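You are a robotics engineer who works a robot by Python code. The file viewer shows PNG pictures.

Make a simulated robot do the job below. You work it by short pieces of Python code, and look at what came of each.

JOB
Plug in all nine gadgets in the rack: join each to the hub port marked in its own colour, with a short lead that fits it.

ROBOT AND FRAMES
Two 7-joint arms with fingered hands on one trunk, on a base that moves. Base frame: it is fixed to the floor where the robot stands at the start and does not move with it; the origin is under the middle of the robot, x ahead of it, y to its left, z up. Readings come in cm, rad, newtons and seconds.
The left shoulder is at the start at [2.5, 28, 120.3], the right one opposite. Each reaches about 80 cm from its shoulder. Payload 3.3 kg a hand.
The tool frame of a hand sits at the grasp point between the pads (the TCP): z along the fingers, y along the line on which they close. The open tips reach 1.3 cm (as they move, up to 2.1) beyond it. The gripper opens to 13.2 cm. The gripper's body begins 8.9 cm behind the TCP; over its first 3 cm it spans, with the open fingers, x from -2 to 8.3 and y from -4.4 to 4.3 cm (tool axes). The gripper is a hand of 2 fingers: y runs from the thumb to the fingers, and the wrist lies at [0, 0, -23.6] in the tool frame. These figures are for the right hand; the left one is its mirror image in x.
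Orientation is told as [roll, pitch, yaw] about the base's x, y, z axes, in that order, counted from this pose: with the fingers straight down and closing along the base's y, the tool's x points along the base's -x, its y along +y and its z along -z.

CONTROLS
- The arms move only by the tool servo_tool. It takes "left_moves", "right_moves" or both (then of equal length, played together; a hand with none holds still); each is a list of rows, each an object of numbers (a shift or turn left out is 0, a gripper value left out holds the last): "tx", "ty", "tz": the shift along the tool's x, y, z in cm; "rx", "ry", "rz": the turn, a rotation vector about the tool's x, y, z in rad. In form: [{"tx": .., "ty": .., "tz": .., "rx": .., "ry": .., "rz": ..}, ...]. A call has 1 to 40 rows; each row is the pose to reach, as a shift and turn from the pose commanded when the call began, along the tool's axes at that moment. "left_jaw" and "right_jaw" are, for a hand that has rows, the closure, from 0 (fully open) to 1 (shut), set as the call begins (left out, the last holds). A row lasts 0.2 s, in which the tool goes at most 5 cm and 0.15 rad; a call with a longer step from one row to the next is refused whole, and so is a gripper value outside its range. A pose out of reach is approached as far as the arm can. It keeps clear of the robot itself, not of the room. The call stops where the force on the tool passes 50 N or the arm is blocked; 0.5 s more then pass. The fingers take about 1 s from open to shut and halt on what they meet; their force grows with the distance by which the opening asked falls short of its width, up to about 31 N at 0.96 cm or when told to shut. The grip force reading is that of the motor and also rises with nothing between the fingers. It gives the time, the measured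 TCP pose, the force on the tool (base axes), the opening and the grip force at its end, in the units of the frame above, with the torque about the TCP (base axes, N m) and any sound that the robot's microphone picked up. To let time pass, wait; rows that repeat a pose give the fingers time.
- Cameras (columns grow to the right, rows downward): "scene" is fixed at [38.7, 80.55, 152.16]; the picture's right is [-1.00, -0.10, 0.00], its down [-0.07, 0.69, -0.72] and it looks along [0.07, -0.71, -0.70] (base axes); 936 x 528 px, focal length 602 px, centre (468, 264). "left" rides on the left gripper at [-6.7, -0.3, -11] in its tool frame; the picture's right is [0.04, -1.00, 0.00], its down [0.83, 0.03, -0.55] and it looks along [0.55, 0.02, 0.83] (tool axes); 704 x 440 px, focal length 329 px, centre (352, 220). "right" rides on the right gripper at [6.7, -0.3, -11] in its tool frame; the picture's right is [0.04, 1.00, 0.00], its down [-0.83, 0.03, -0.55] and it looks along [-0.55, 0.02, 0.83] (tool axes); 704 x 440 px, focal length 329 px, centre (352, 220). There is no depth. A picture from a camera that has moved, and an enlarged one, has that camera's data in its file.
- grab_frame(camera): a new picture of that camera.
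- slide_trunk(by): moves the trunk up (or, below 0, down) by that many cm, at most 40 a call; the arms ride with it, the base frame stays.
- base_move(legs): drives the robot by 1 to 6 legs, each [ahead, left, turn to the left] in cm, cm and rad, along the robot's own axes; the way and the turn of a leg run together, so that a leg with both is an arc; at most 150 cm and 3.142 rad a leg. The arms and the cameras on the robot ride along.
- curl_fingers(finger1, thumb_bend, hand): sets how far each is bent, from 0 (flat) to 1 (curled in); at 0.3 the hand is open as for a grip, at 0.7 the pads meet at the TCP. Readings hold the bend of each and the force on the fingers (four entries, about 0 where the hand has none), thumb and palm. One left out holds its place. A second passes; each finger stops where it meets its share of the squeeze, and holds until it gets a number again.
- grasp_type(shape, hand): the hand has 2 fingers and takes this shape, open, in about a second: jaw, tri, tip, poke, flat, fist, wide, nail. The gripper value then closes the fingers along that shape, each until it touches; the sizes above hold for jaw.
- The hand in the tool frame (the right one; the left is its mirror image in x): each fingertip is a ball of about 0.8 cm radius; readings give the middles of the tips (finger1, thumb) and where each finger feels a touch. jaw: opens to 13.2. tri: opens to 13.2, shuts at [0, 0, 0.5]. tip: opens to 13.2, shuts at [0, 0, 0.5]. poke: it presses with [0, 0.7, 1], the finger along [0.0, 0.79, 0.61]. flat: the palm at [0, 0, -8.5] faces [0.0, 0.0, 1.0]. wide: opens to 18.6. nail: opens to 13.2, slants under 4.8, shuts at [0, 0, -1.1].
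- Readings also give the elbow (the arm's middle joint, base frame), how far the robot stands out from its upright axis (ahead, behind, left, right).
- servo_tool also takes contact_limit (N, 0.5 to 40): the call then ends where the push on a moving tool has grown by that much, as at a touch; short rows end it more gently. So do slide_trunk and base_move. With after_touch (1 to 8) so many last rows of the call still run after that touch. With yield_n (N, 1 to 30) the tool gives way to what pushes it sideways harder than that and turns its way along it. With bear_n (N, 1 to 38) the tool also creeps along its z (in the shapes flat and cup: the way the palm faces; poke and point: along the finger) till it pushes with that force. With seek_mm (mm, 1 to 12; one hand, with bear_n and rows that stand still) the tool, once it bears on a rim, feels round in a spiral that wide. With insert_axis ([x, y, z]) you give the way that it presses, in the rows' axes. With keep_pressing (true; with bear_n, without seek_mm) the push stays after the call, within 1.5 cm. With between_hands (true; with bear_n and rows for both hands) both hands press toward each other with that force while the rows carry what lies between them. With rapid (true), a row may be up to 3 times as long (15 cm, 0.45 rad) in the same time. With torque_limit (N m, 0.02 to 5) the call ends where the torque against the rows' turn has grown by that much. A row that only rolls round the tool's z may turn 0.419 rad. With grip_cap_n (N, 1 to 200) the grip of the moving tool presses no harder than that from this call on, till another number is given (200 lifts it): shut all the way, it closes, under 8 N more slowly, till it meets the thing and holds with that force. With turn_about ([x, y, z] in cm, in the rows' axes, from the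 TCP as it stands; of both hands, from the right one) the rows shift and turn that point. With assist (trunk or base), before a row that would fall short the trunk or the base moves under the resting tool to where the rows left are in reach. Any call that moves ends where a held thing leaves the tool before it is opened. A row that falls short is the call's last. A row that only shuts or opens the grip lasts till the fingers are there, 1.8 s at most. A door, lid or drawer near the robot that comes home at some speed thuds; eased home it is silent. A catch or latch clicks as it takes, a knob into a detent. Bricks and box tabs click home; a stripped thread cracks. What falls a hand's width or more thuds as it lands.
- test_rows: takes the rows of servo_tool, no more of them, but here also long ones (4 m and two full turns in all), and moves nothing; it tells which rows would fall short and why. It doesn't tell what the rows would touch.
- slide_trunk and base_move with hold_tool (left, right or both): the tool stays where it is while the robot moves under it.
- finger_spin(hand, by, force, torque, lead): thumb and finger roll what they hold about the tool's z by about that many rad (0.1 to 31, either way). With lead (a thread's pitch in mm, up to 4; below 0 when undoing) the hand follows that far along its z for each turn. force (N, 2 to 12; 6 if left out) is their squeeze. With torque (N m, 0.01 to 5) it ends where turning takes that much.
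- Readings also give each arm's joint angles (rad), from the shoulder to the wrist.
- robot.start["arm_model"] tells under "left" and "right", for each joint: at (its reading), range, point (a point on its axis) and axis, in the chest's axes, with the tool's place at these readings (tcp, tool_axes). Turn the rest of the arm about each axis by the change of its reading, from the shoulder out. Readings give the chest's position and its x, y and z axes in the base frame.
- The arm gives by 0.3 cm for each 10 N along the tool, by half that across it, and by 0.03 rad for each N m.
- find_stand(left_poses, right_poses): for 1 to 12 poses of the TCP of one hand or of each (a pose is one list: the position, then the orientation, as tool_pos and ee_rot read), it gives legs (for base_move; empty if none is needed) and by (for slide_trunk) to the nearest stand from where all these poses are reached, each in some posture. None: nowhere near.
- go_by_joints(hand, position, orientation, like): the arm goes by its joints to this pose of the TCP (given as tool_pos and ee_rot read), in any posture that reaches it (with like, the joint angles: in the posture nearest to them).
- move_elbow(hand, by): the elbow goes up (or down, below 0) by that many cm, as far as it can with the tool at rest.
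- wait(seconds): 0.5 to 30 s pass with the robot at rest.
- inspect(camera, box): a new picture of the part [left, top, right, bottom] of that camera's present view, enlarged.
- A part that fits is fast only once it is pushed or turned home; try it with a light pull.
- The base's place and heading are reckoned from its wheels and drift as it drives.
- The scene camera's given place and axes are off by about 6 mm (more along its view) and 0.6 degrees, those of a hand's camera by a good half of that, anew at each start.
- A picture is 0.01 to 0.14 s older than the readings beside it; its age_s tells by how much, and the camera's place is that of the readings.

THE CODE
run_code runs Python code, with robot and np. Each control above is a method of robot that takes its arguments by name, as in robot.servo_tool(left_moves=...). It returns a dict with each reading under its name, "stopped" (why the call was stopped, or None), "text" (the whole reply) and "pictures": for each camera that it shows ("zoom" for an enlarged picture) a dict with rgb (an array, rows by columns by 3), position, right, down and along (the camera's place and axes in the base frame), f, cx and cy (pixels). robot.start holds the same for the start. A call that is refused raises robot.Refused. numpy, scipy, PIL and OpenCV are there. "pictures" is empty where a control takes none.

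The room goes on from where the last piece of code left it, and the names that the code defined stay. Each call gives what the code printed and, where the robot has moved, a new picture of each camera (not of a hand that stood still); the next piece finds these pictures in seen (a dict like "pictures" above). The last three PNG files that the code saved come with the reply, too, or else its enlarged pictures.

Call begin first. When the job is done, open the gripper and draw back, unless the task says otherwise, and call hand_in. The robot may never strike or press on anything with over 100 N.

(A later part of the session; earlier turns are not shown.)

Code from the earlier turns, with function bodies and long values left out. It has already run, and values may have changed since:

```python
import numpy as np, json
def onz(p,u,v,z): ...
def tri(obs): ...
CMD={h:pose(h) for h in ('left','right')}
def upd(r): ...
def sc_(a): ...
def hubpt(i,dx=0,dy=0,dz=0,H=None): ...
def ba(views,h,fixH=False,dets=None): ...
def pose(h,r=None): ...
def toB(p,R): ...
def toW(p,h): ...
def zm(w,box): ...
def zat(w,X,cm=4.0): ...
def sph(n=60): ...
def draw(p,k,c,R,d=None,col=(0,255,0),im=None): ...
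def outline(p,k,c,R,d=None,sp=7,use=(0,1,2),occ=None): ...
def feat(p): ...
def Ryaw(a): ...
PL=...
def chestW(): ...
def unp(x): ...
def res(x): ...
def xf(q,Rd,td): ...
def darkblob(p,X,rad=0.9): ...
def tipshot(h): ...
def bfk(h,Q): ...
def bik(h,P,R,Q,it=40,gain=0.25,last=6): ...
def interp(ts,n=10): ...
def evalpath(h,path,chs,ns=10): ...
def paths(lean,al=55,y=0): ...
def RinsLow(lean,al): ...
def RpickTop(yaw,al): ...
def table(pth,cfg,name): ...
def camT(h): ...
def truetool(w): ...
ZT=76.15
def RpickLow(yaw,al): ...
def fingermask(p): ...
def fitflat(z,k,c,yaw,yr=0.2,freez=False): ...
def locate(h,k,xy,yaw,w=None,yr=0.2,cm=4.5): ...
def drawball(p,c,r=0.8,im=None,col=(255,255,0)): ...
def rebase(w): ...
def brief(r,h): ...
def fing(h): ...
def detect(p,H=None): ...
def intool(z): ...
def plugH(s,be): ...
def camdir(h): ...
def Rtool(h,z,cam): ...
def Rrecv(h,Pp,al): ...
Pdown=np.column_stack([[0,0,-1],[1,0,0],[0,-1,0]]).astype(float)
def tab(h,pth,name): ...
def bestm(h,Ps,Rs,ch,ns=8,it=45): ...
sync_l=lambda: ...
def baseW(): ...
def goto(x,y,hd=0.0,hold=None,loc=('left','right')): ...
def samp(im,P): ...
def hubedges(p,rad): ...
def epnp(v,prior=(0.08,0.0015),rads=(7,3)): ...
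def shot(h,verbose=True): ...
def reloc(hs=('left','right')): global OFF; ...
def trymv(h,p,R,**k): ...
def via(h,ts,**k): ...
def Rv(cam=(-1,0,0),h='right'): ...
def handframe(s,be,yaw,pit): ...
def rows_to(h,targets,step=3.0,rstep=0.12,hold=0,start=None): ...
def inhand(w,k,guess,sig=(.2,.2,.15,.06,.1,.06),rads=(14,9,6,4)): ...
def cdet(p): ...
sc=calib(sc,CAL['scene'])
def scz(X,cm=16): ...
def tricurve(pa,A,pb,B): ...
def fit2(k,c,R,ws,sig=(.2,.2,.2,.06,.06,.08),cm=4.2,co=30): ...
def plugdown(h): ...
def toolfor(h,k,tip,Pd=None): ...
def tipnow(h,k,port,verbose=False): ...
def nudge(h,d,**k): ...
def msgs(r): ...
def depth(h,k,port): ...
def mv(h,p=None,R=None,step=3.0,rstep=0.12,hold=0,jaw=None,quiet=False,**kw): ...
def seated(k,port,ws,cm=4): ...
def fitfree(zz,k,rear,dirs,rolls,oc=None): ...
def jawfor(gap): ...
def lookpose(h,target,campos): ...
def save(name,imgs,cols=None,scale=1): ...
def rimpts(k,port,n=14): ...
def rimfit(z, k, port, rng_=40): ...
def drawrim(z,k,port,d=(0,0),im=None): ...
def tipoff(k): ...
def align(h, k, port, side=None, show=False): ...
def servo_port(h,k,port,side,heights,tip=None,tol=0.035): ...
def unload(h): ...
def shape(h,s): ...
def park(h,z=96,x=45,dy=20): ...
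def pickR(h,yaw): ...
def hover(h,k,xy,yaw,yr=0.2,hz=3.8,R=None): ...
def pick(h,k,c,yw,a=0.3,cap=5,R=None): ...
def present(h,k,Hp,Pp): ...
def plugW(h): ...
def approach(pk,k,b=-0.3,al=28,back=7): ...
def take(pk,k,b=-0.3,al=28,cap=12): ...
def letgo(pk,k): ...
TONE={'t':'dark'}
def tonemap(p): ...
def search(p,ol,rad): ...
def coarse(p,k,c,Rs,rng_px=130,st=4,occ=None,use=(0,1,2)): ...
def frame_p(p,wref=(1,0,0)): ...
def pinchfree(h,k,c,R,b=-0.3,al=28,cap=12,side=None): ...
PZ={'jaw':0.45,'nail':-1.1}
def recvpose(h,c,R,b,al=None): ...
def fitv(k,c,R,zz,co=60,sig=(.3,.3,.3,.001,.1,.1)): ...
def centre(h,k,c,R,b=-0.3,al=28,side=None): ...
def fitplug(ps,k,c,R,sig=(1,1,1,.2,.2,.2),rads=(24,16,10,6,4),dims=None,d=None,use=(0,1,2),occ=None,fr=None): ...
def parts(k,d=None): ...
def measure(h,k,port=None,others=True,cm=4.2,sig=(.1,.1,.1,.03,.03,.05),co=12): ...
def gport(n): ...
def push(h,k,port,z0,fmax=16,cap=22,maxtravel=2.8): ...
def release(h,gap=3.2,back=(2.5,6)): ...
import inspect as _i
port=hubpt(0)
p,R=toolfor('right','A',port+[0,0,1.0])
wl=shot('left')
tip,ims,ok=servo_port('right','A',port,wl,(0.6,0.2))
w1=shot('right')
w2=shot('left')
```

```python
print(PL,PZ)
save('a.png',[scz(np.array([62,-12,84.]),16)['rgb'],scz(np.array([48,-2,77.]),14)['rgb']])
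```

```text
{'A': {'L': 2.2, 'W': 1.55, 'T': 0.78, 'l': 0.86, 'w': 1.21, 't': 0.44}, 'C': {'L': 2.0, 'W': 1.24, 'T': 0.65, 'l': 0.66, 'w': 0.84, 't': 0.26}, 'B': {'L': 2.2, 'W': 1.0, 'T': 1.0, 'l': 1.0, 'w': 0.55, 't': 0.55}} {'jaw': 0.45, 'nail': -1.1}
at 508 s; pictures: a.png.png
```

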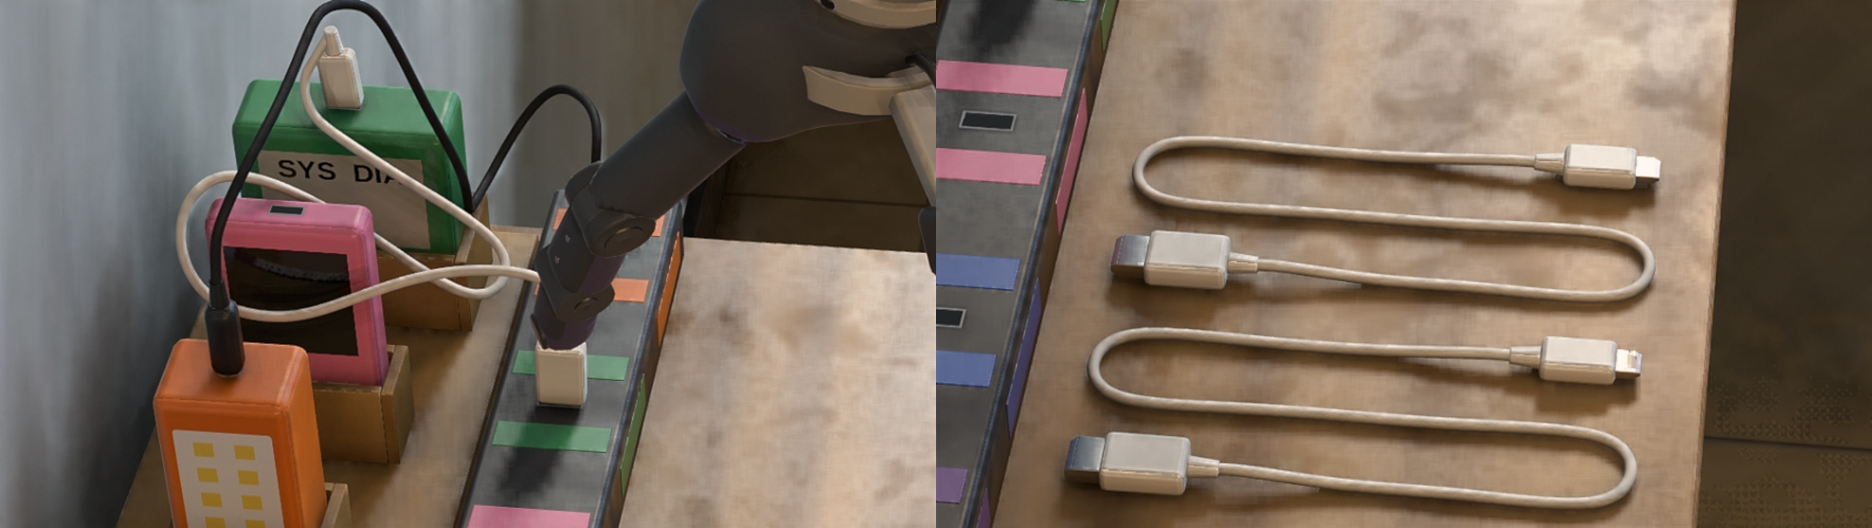

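```python
print(park('right'),park('left'))
goto(10,-6)
save('a.png',[scz(np.array([64,-12,86.]),14)['rgb']])
```

```text
True True
base [10.338 -5.924  0.005]
reloc n 348 d [-0.12   0.066 -0.   ] rms 0.17 base [10.218 -5.888  0.005]
at 515 s; pictures: scene, right, left, a.png.png
```

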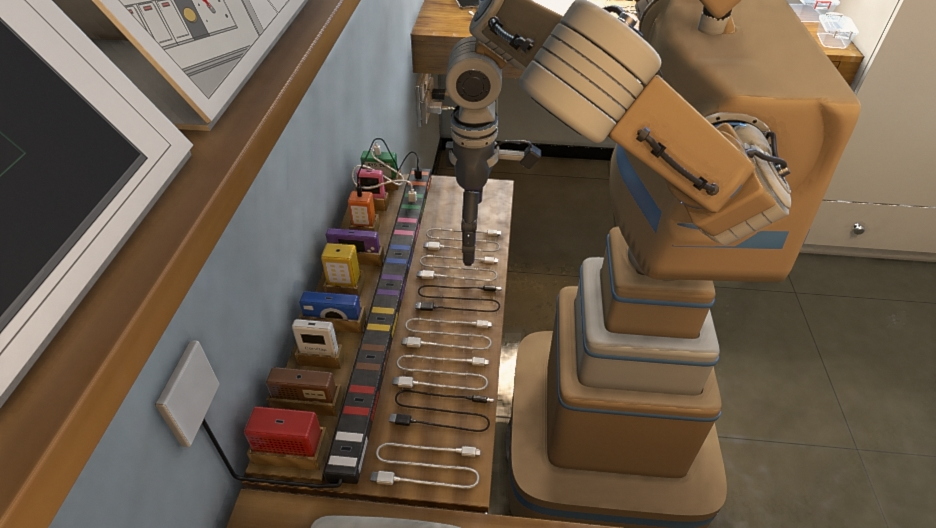

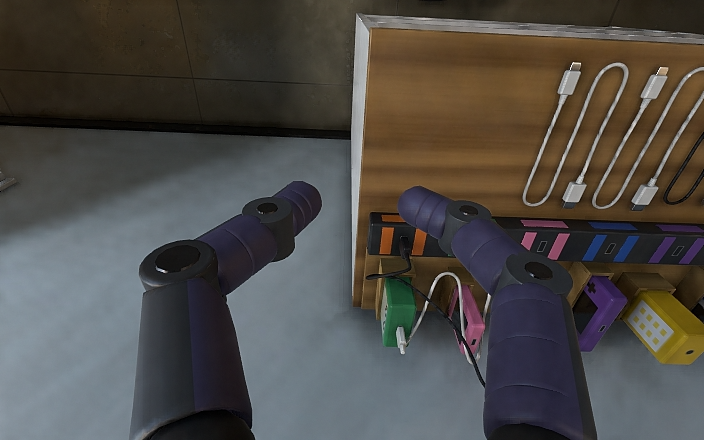

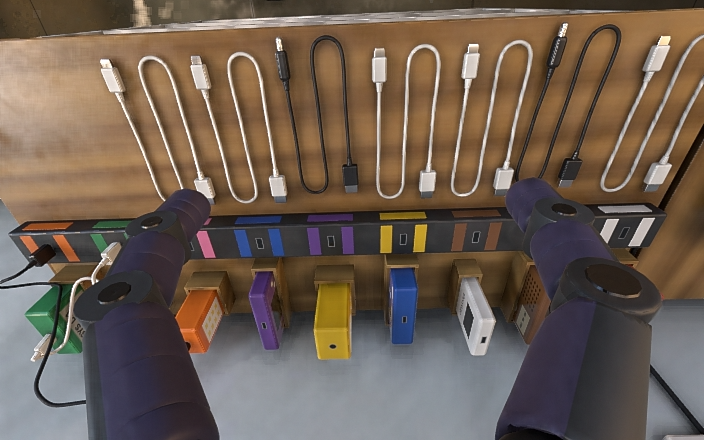

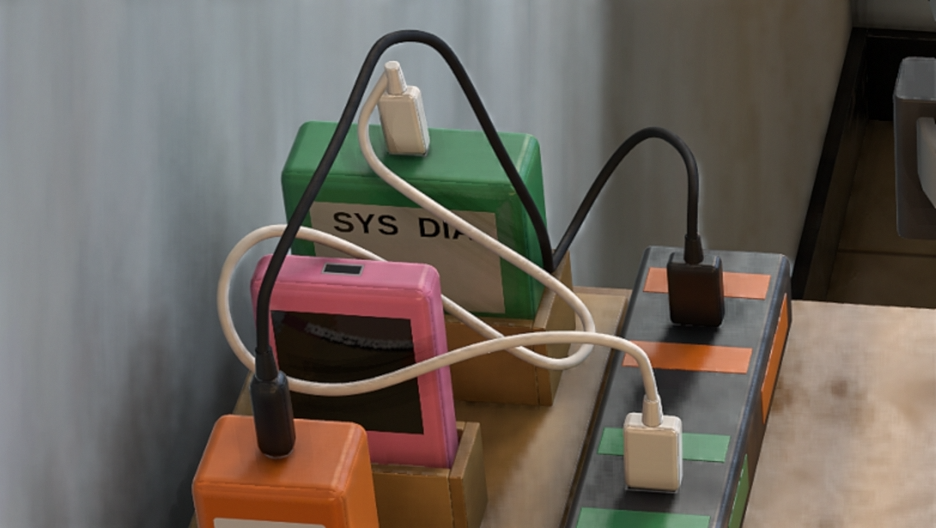

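```python
TONE['t']='white'
wl=shot('left')
def guessA(w,uv): return onz(w,*uv,ZT+0.7)
g=guessA(wl,(204,187));print(g)
print([guessA(wl,uv).round(2) for uv in [(278,186),(350,174),(427,181),(504,178),(570,169),(657,174)]])
print([guessA(wl,uv).round(2) for uv in [(111,80),(201,76),(282,66),(379,71),(471,66),(558,50),(656,58)]])
res=hover('left','A',g[:2],0.0)
c,yw,im,z=res;save('a.png',[im])
```

```text
pnp[l] n 215 dx [-0.   -0.    0.03] mrad [ 0.2 -0.2  0.8] rms 0.16
[53.457 -1.975 76.85 ]
[array([53.62,  5.66, 76.85]), array([52.54, 13.1 , 76.85]), array([53.61, 20.87, 76.85]), array([53.55, 28.59, 76.85]), array([52.8 , 34.9 , 76.85]), array([53.67, 43.74, 76.85])]
[array([42.97, -7.03, 76.85]), array([42.95,  0.8 , 76.85]), array([42.43,  7.82, 76.85]), array([43.13, 15.94, 76.85]), array([43.03, 23.63, 76.85]), array([42.1 , 30.52, 76.85]), array([43.  , 38.76, 76.85])]
pnp[l] n 97 dx [ 0.02  0.08 -0.06] mrad [-0.1 -0.5  0. ] rms 0.18
rebase [0.032 0.421 0.093] [-0.002  0.005 -0.002]
A [53.774 -2.095 76.54 ] yaw -0.003 q 0.98 score 0.041
at 519 s; pictures: scene, left, a.png.png
```

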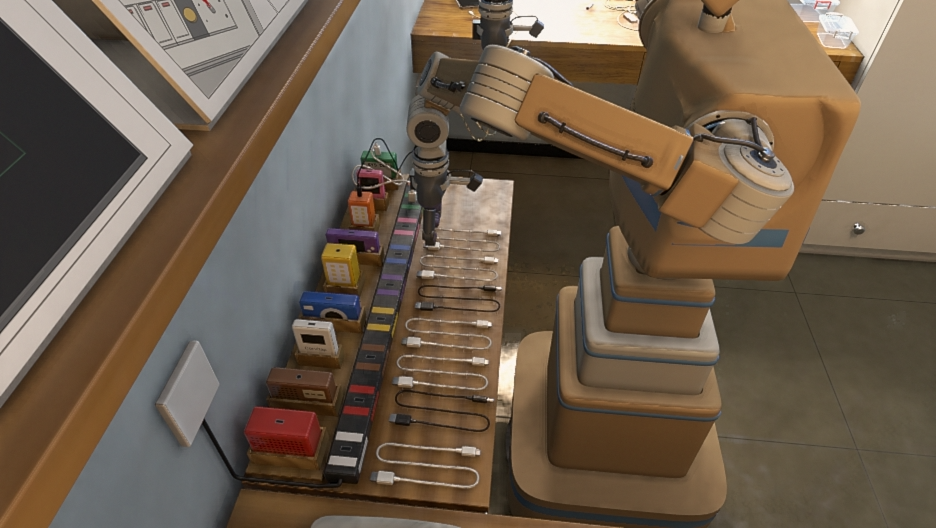

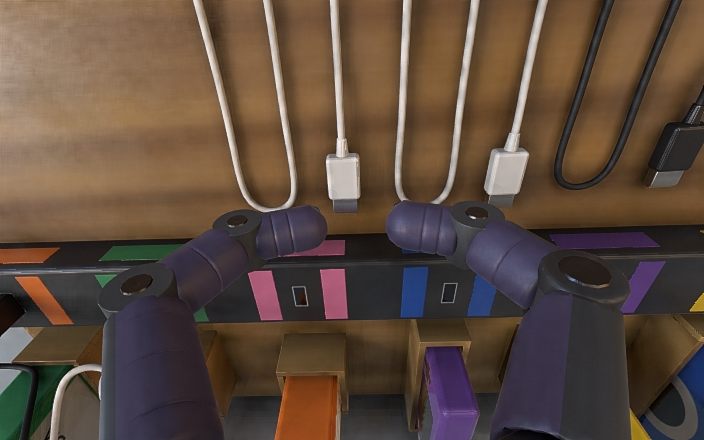

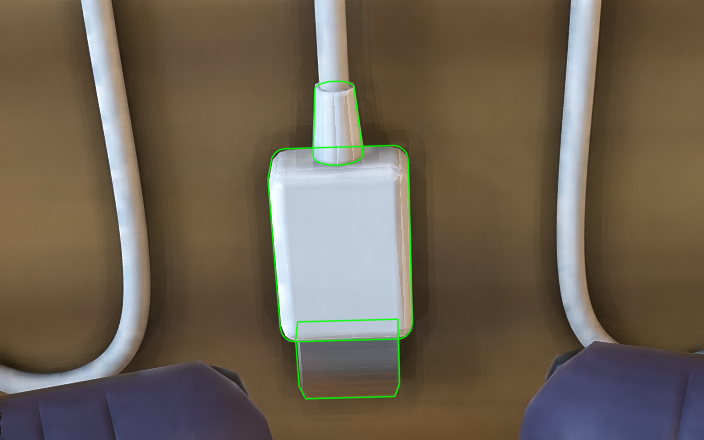

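```python
ok,ims=pick('left','A',c,yw);print(ok);save('a.png',ims)
if ok:
    ok=present('left','A',[52,-5.5,86],handframe(1,45,-0.35,0.15));print(ok)
```

```text
A [53.776 -2.099 76.539] yaw 0.0 q 1.0 score 0.041
  >> ["stopped in row 9 (left hand): the force on the tool changed by as much as was asked; the commanded pose now lies on the row's line, as far along as th"]
touch z 0.08
  tips [[-0.02, 1.27, -1.04], [0.02, -1.52, -1.21]] ff [4.9, 0.0, 0.0, 0.1, 4.5, 0.0] touch [[-0.03, 0.67, -1.05], [-0.08, -0.77, -1.12]] bend [0.72, 0.56]
l [54.08 -2.21 78.07] [0.    0.004 3.139] F [0.5, -0.1, -0.3] M [0.02, -0.01, 0.05] gap 1.12 gf 4.9 q [ 1.82 -0.21 -2.1   1.1  -1.13  0.41  1.35]
  tips [[-0.02, 1.27, -1.04], [0.07, -1.47, -1.13]] ff [4.4, 0.0, 0.0, 0.1, 4.4, 0.1] touch [[0.01, 0.71, -1.0], [0.02, -0.89, -0.93]] bend [0.72, 0.56]
in hand [-0.35 -0.11 -0.76] rot [-0.03  0.02  0.01] q 1.0
True
l [51.8  -5.94 85.14] [-0.235 -0.758 -1.785] F [0.8, 0.0, -0.4] M [0.03, 0.02, 0.02] gap 1.13 gf 5.5 q [ 1.61  0.07 -1.7   0.85 -1.21  0.83  2.17]
  tips [[-0.02, 1.27, -1.04], [0.07, -1.47, -1.13]] ff [4.3, 0.0, 0.1, 0.0, 4.2, 0.0] touch [[0.07, 0.7, -0.97], [0.01, -0.89, -0.9]] bend [0.73, 0.56]
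True
at 533 s; pictures: scene, left, a.png.png
```

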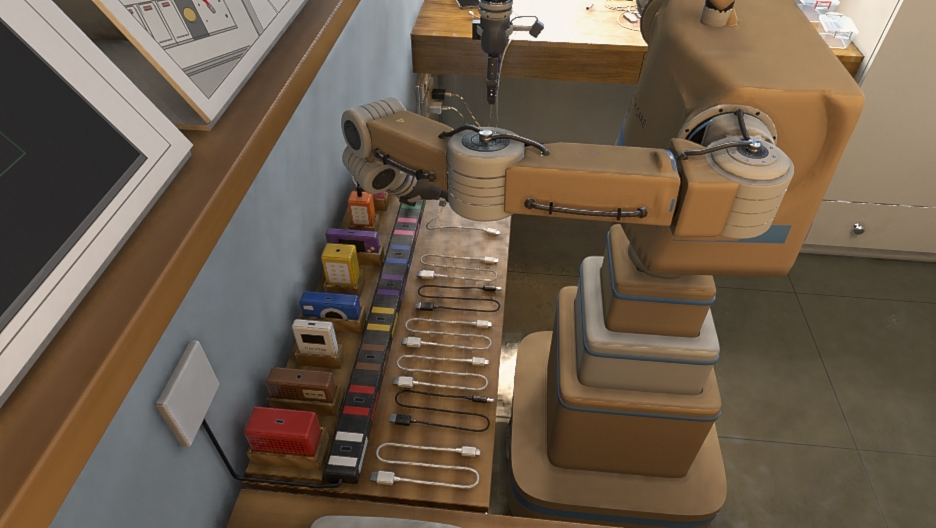

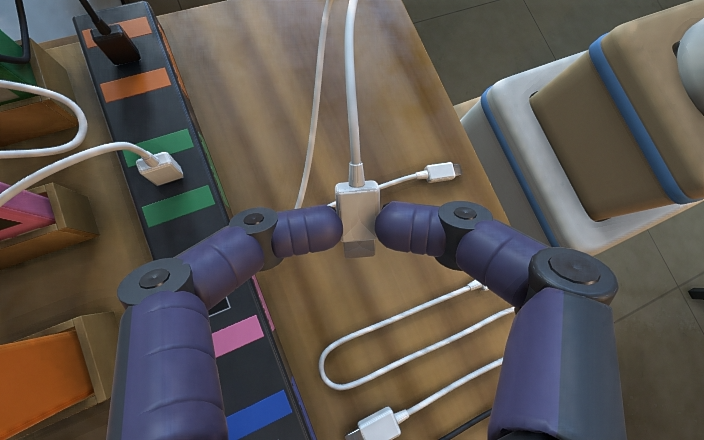

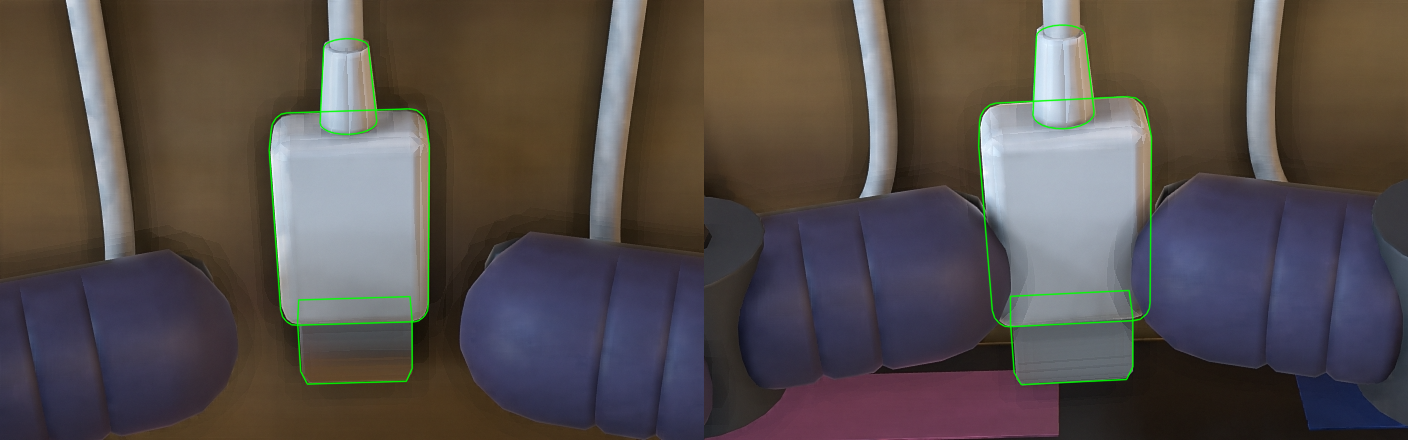

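```python
ims=approach('left','A');save('a.png',ims)
```

```text
r [47.17 -8.62 91.23] [ 0.791 -0.199 -0.694] F [-0.1, 0.6, 0.7] M [-0.03, -0.01, -0.01] gap 3.19 gf 0.0 q [ 2.09  0.18 -1.9   2.43 -1.03 -0.68  2.8 ]
pnp[r] n 71 dx [ 0.09 -0.06  0.04] mrad [0.2 0.4 0. ] rms 0.17
pnp[l] n 51 dx [-0.09  0.   -0.04] mrad [ 0.2 -0.4  0.7] rms 0.19
rebase [0.075 0.162 0.114] [-0.003  0.001  0.003]
fit2 d [ 0.087  0.013 -0.17 ] rot [-0.058 -0.05   0.   ] q 0.75
at 536 s; pictures: scene, right, a.png.png
```

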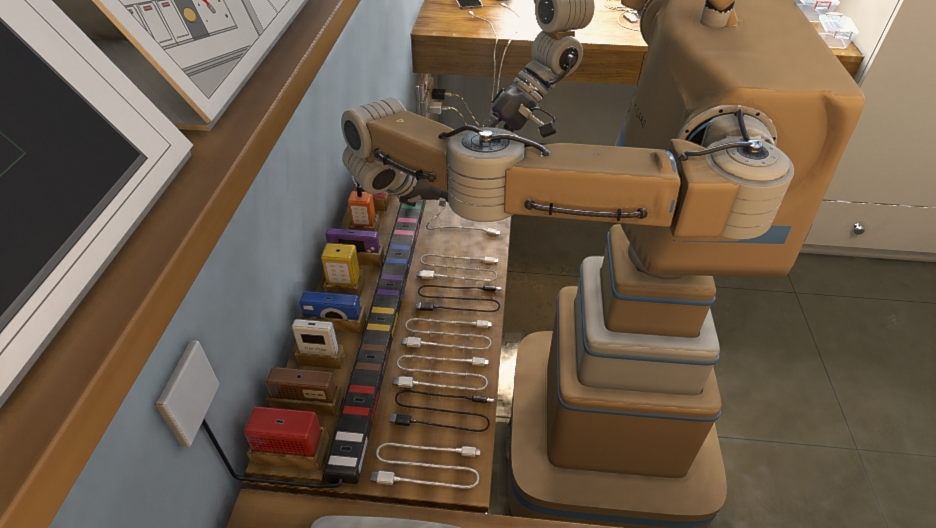

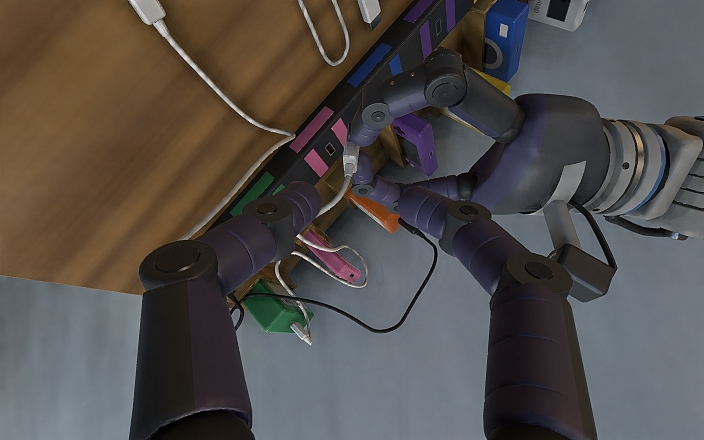

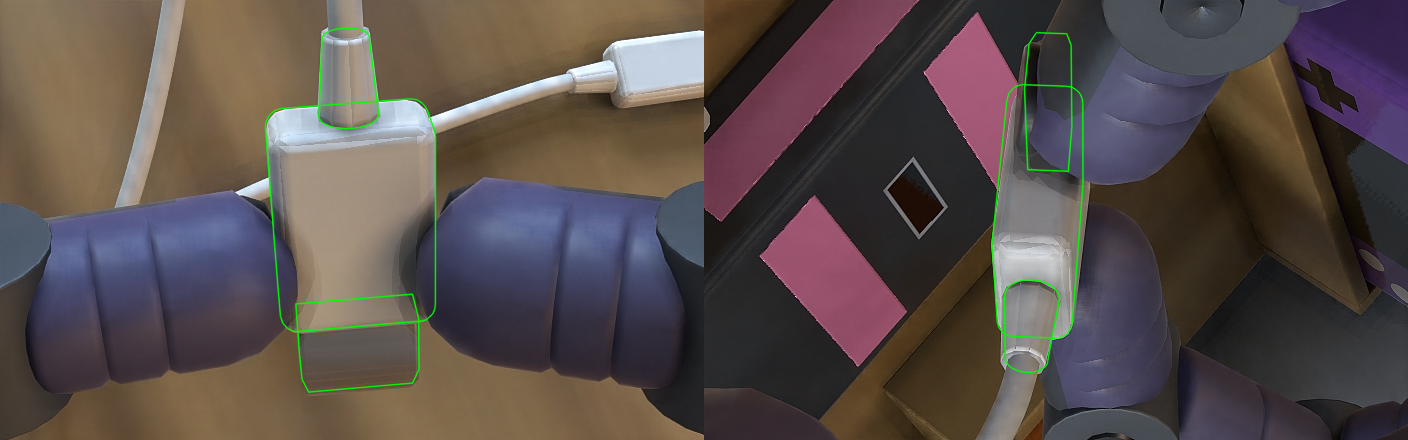

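```python
ok,ims=take('left','A');print(ok)
if ok: ims=ims+letgo('left','A')
save('a.png',ims,2)
```

```text
fit2 d [-0.016 -0.002  0.048] rot [ 0.017 -0.022  0.   ] q 0.88
r [51.65 -5.98 86.3 ] [ 0.868 -0.2   -0.687] F [-0.2, 0.1, -0.2] M [-0.01, 0.0, -0.02] gap 0.92 gf 12.2 q [ 1.79  0.28 -1.96  2.19 -0.71 -0.85  2.22]
  tips [[-0.03, 0.92, 0.45], [-0.07, -0.98, 0.31]] ff [9.3, 0.0, 0.0, 0.1, 8.6, 0.1] touch [[0.04, 0.36, 0.49], [0.01, -0.44, 0.24]] bend [0.7, 0.68]
True
  tips [[-0.03, 0.92, 0.45], [-0.07, -0.98, 0.31]] ff [9.0, 0.0, 0.0, 0.0, 9.1, 0.0] touch [[0.03, 0.37, 0.41], [0.0, -0.35, 0.33]] bend [0.7, 0.68]
pnp[r] n 100 dx [-0.03 -0.01  0.08] mrad [ 0.3 -0.1 -0.1] rms 0.13
pnp[l] n 124 dx [-0.1   0.09 -0.08] mrad [-0.1 -0.5  0.1] rms 0.15
fit2 d [-0.112  0.013  0.001] rot [-0.001  0.007 -0.006] q 0.81
pinch in plug [-0.19 -0.01 -0.  ] closing [-0.007 -0.001  1.   ] alpha 27.6
at 547 s; pictures: scene, right, left, a.png.png
```

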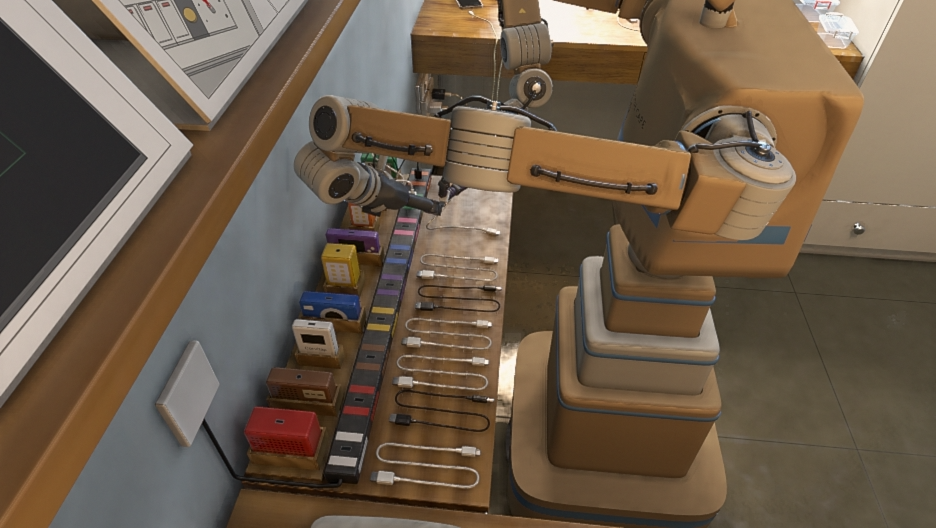

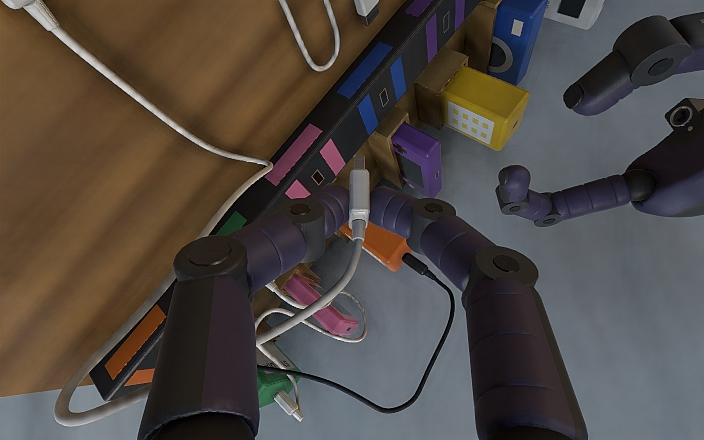

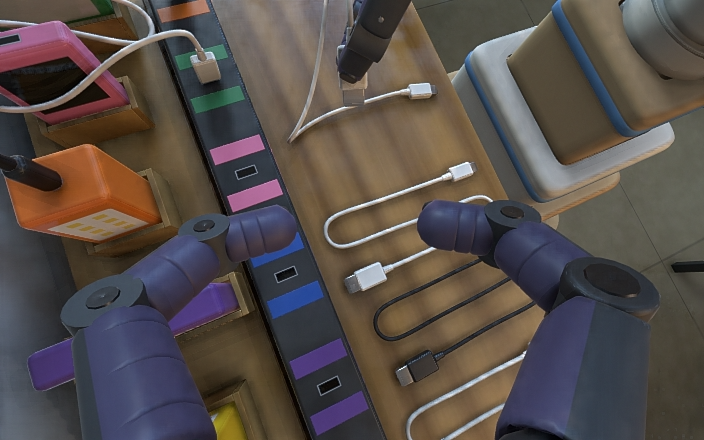

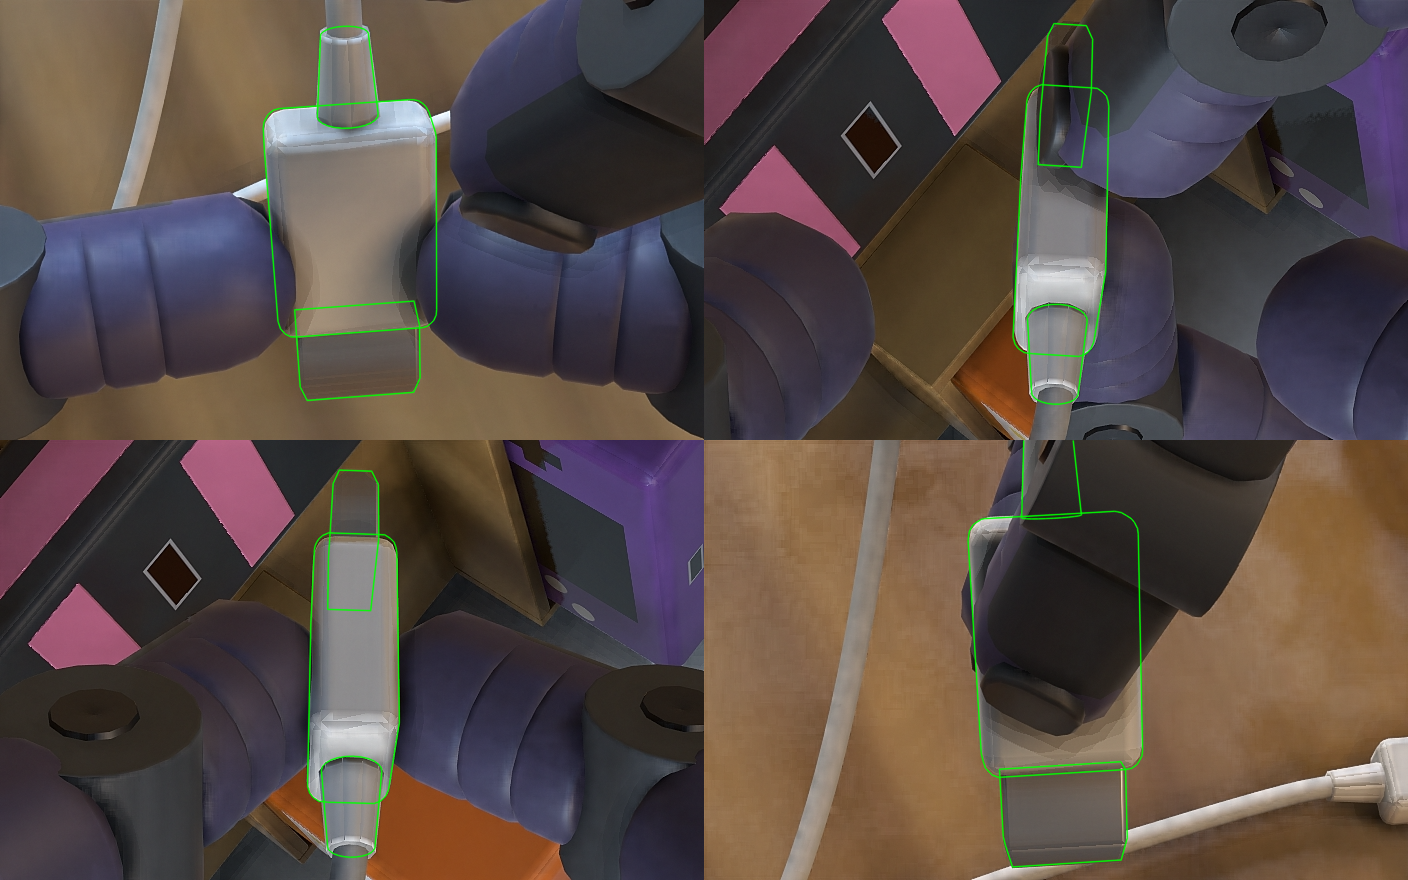

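```python
def Rlean(h,al=30,yaw=0.0):
    sa,ca=sc_(al);return Ryaw(yaw)@Rtool(h,[sa,0,-ca],[-1,0,0])
p,R=lookpose('left',[52,-8,84],[40,8,98]);print(p)
print(via('left',[(CMD['left'][0]+[-3,4,4],CMD['left'][1]),(p,R)],step=2.5))
pr,Rr=CMD['right']
print(via('right',[(pr+[-1,0,8],Rr),([51,-4,106],Rr)],step=1.2,hold=2));fing('right')
wl=shot('left')
```

```text
[45.998 -0.271 90.477]
l [46.   -0.36 90.5 ] [-0.003  0.381  2.219] F [1.0, -0.1, 0.7] M [0.01, -0.01, 0.0] gap 4.15 gf 0.1 q [ 2.26  0.25 -2.    2.16 -0.81  0.05  1.  ]
True
r [ 50.79  -4.29 105.87] [ 0.867 -0.2   -0.685] F [0.8, 0.5, -0.1] M [0.02, 0.0, -0.01] gap 0.86 gf 11.9 q [ 2.33  0.27 -1.64  2.16 -1.01 -0.23  2.62]
True
  tips [[-0.03, 0.9, 0.33], [-0.01, -1.09, 0.38]] ff [9.0, 0.0, 0.1, 0.1, 9.1, 0.1] touch [[0.09, 0.29, 0.39], [0.0, -0.47, 0.4]] bend [0.7, 0.68]
pnp[l] n 121 dx [0.16 0.01 0.07] mrad [-0.4 -0.  -0. ] rms 0.22
at 559 s; pictures: scene, right, left
```

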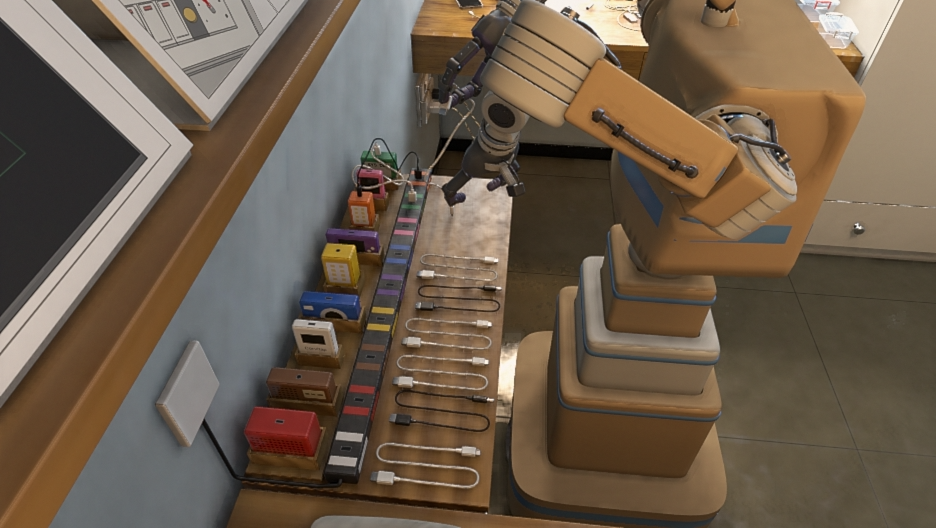

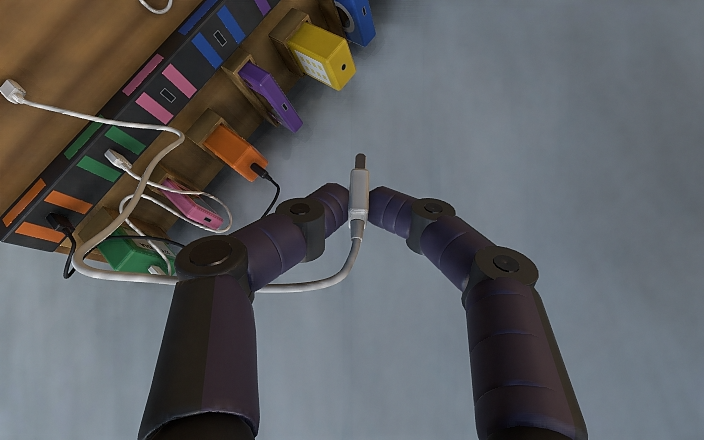

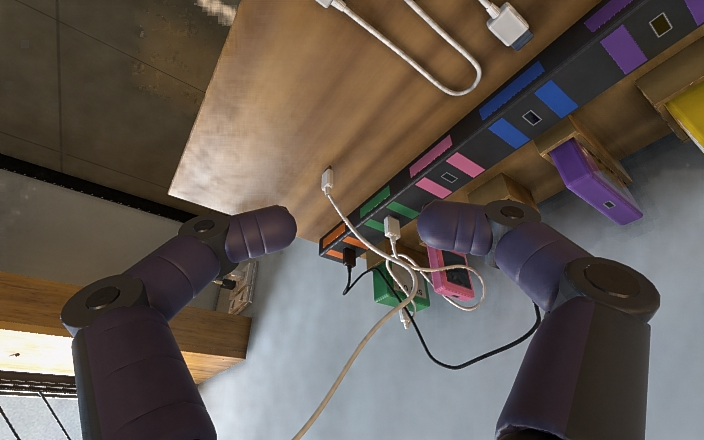

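```python
print(via('right',[([52,-1,119],Rr)],step=1.0,hold=2));fing('right')
upd(robot.wait(seconds=3))
wl=shot('left');wr=shot('right')
save('a.png',[scz(np.array([52,-7,88.]),14)['rgb']])
```

```text
r [ 51.92  -1.26 119.02] [ 0.867 -0.2   -0.685] F [0.8, -0.1, -0.1] M [0.0, -0.01, 0.01] gap 0.87 gf 12.1 q [ 2.53  0.19 -1.53  1.72 -1.08  0.16  2.43]
True
  tips [[-0.03, 0.9, 0.33], [-0.01, -1.09, 0.38]] ff [9.0, 0.0, 0.0, 0.1, 9.1, 0.0] touch [[0.07, 0.29, 0.37], [0.1, -0.49, 0.34]] bend [0.7, 0.68]
pnp[l] n 120 dx [0.15 0.02 0.07] mrad [-0.4  0.   0.1] rms 0.2
pnp[r] n 78 dx [ 0.01 -0.09  0.09] mrad [0.4 0.7 0.7] rms 0.13
at 570 s; pictures: scene, right, a.png.png
```

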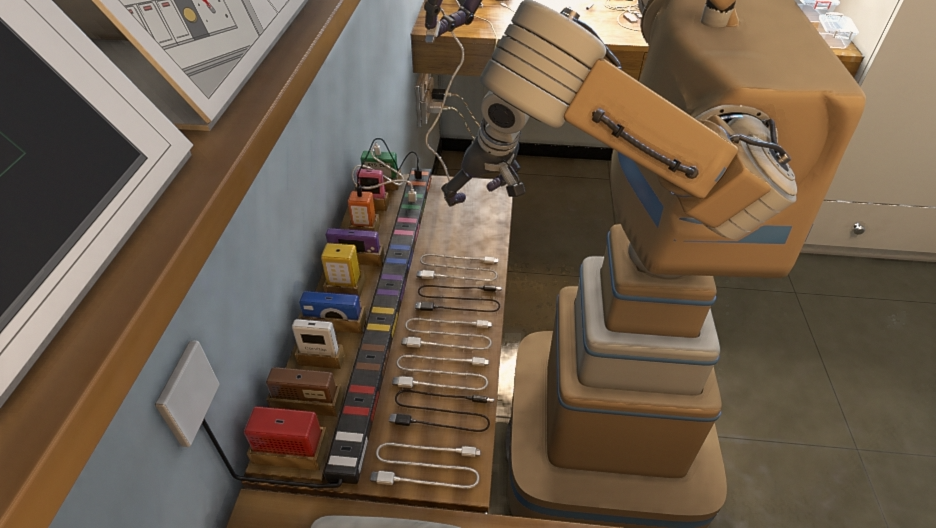

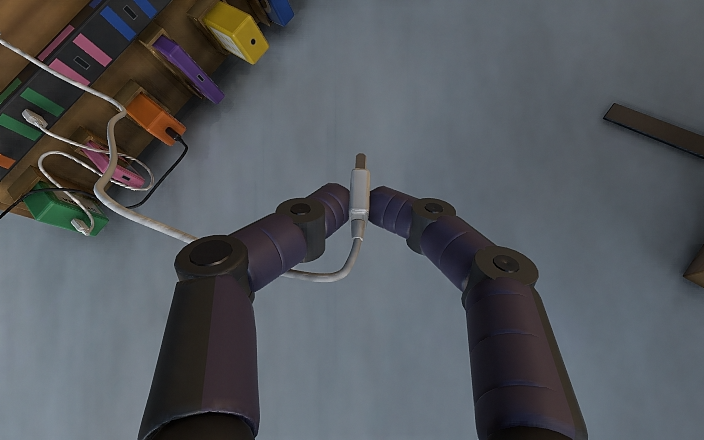

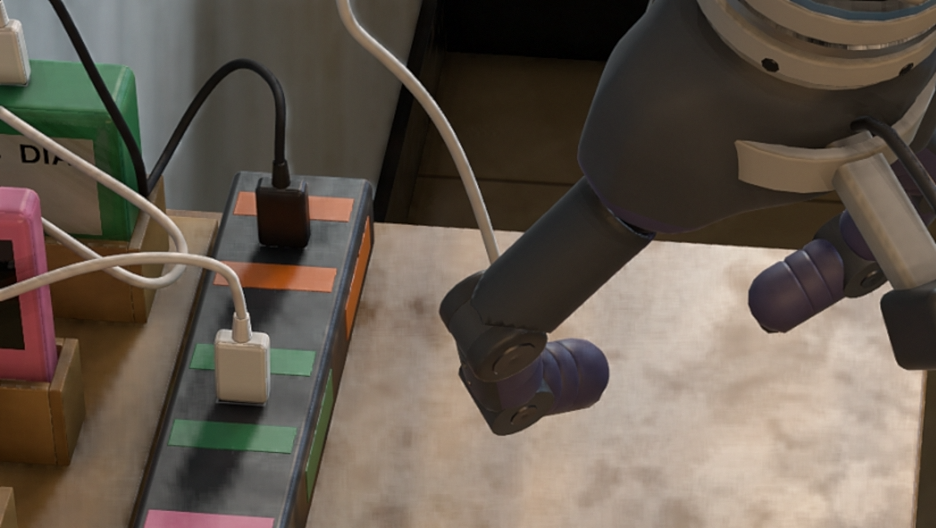

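```python
wl1=shot('left')
shape('left','jaw')
pL=np.array([44,-3,92.]);print(via('left',[(pL,Rlean('left',30,-0.15))],jaw=jawfor(3.1),hold=2))
wl2=shot('left')
save('a.png',[wl1['rgb'],wl2['rgb']])
```

```text
pnp[l] n 117 dx [0.16 0.01 0.07] mrad [-0.8 -0.1 -0.1] rms 0.2
l [43.82 -3.19 91.9 ] [-0.006  0.526  2.993] F [0.8, 0.2, 0.6] M [-0.01, -0.03, 0.01] gap 3.05 gf 0.1 q [ 2.42 -0.2  -1.86  2.2  -1.09 -0.02  2.23]
True
pnp[l] n 201 dx [0.03 0.02 0.08] mrad [-0.2  0.1 -0.1] rms 0.23
at 573 s; pictures: scene, left, a.png.png
```

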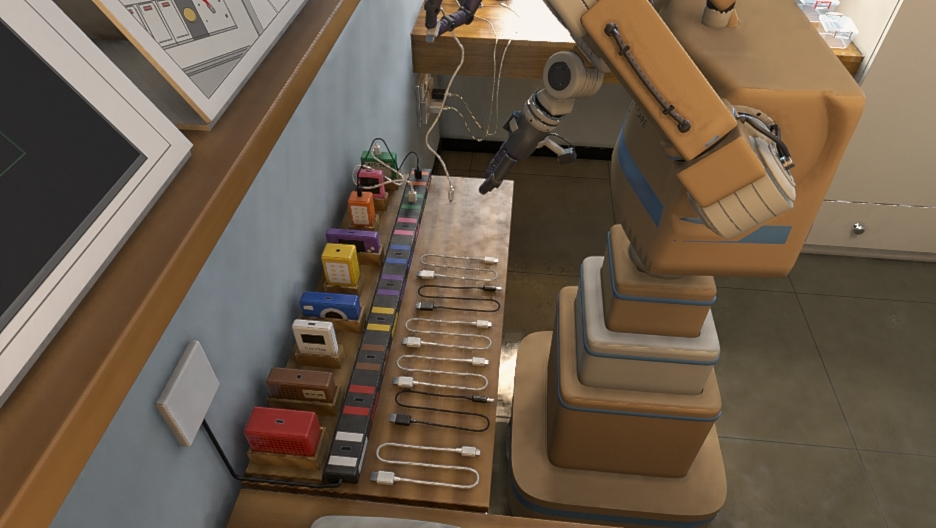

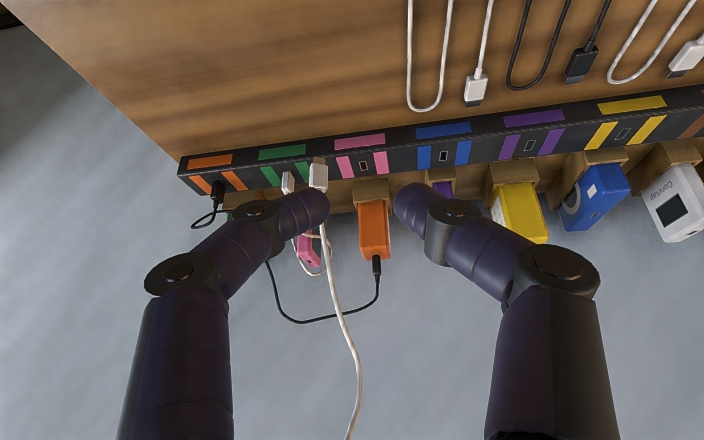

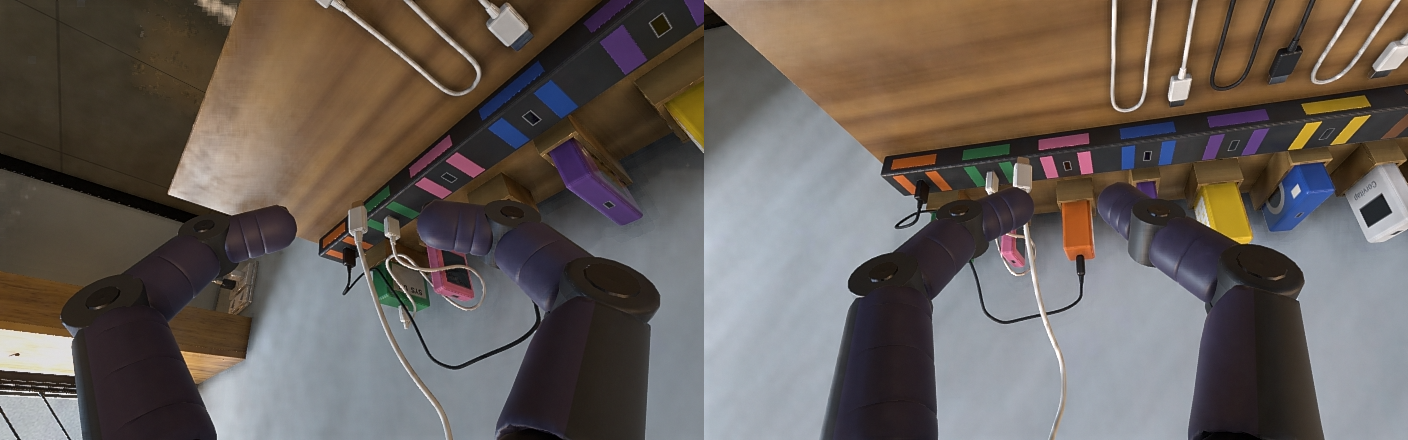

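```python
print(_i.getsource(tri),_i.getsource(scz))
X=tri([(wl1,357,220),(wl2,319,176)]) ;print(X)
```

```text
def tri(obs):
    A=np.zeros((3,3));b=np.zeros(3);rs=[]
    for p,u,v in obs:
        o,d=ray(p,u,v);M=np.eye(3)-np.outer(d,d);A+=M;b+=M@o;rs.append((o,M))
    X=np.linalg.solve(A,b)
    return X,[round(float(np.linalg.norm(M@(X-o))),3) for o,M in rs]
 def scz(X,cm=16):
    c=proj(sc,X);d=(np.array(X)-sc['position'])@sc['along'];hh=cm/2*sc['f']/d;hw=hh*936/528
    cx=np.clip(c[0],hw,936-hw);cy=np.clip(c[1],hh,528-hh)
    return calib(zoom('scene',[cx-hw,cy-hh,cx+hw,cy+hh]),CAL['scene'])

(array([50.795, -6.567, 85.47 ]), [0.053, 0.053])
at 573 s; pictures: none, as the robot has not moved
```

```python
X=X[0]
def hangfit(h,k,X,extra=(),dirs=None):
    w=shot(h,False);zz=[zat(w,X,4.5),scz(X,5)]+[zat(e,X,4.5) for e in extra]
    oc=[fingermask(z) for z in zz];out=[]
    for yaw in np.arange(0,np.pi,np.pi/8) if k!='B' else [0]:
        R=Ryaw(yaw)@Pdown
        cc,RR,_,q=fitplug(zz,k,X,R,sig=(.3,.3,.3,.25 if k!='B' else .001,.2,.2),rads=(20,14,9,6,4),occ=oc);out.append((q,cc,RR))
    out.sort(key=lambda x:-x[0])
    for q,cc,RR in out[:4]:print(round(q,2),cc.round(2),'p',RR[:,0].round(2),'w',RR[:,1].round(2))
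    q,cc,RR=out[0];return cc,RR,[draw(z,k,cc,RR) for z in zz]
c,R,ims=hangfit('left','C',X);save('a.png',ims)
print(tri([(wl1,455,368),(wl2,300,322)]),tri([(wl2,300,322),(sc,383,139)]))
```

```text
0.82 [50.95 -6.63 85.46] p [ 0.  0. -1.] w [0.42 0.91 0.  ]
0.82 [50.95 -6.63 85.46] p [ 0.  0. -1.] w [0.41 0.91 0.  ]
0.81 [50.95 -6.63 85.46] p [ 0.  0. -1.] w [0.43 0.9  0.01]
0.8 [50.95 -6.62 85.46] p [ 0.  0. -1.] w [0.4  0.92 0.01]
(array([ 65.648, -12.433,  92.347]), [0.024, 0.024]) (array([ 64.018, -11.981,  92.75 ]), [0.181, 0.181])
at 573 s; pictures: a.png.png
```

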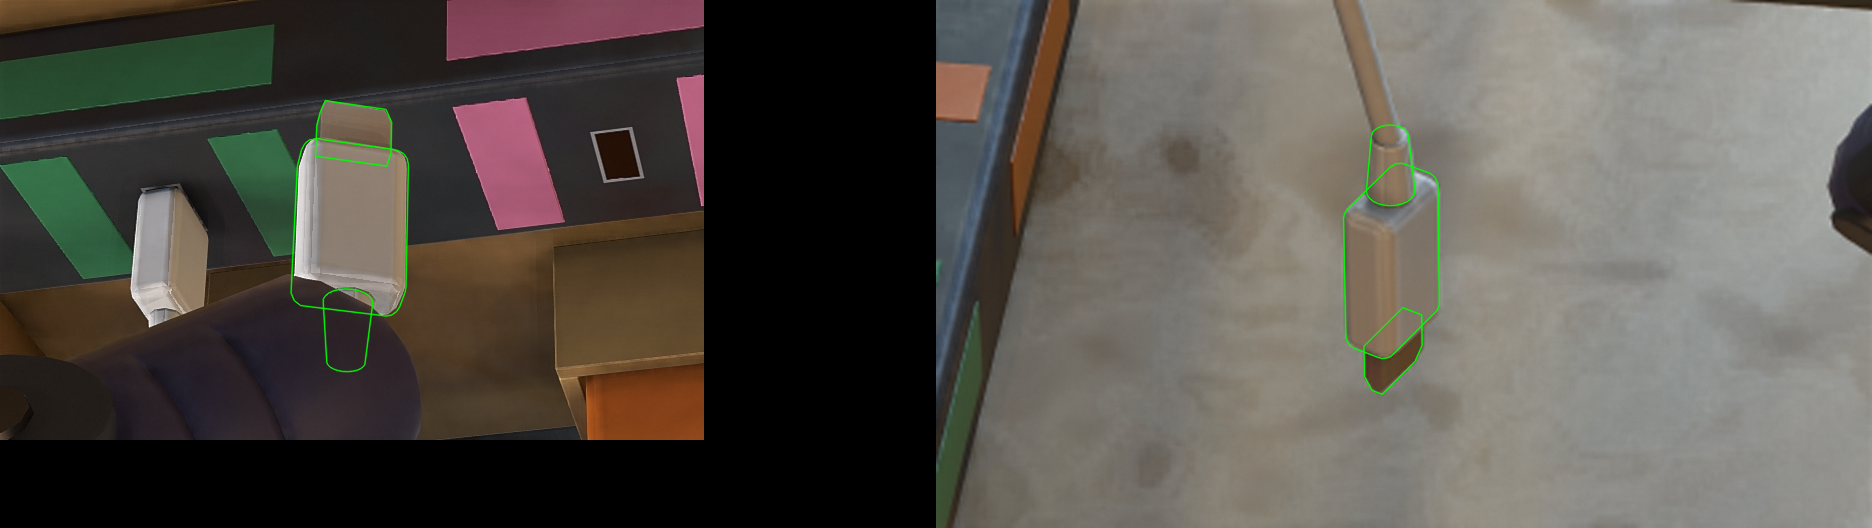

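```python
pr,Rr=CMD['right']
print(via('right',[(pr+[1,-2,0],Ryaw(-0.7)@Rr)],step=1.0,rstep=0.04,hold=2));fing('right')
upd(robot.wait(seconds=3))
wl=shot('left');s1=scz(X,12)
save('a.png',[wl['rgb'],s1['rgb']])
```

```text
r [ 52.9   -3.25 118.91] [ 0.865 -0.198 -1.385] F [-0.2, 0.0, 0.0] M [-0.01, -0.01, -0.02] gap 0.8 gf 11.9 q [ 2.78 -0.26 -1.7   1.37 -1.41  0.29  2.94]
True
  tips [[0.0, 0.87, 0.41], [-0.01, -0.93, 0.36]] ff [8.6, 0.1, 0.1, 0.0, 8.7, 0.1] touch [[-0.02, 0.4, 0.34], [0.0, -0.38, 0.46]] bend [0.7, 0.68]
pnp[l] n 196 dx [0.13 0.05 0.02] mrad [-0.3  0.2  0. ] rms 0.24
at 580 s; pictures: scene, right, a.png.png
```

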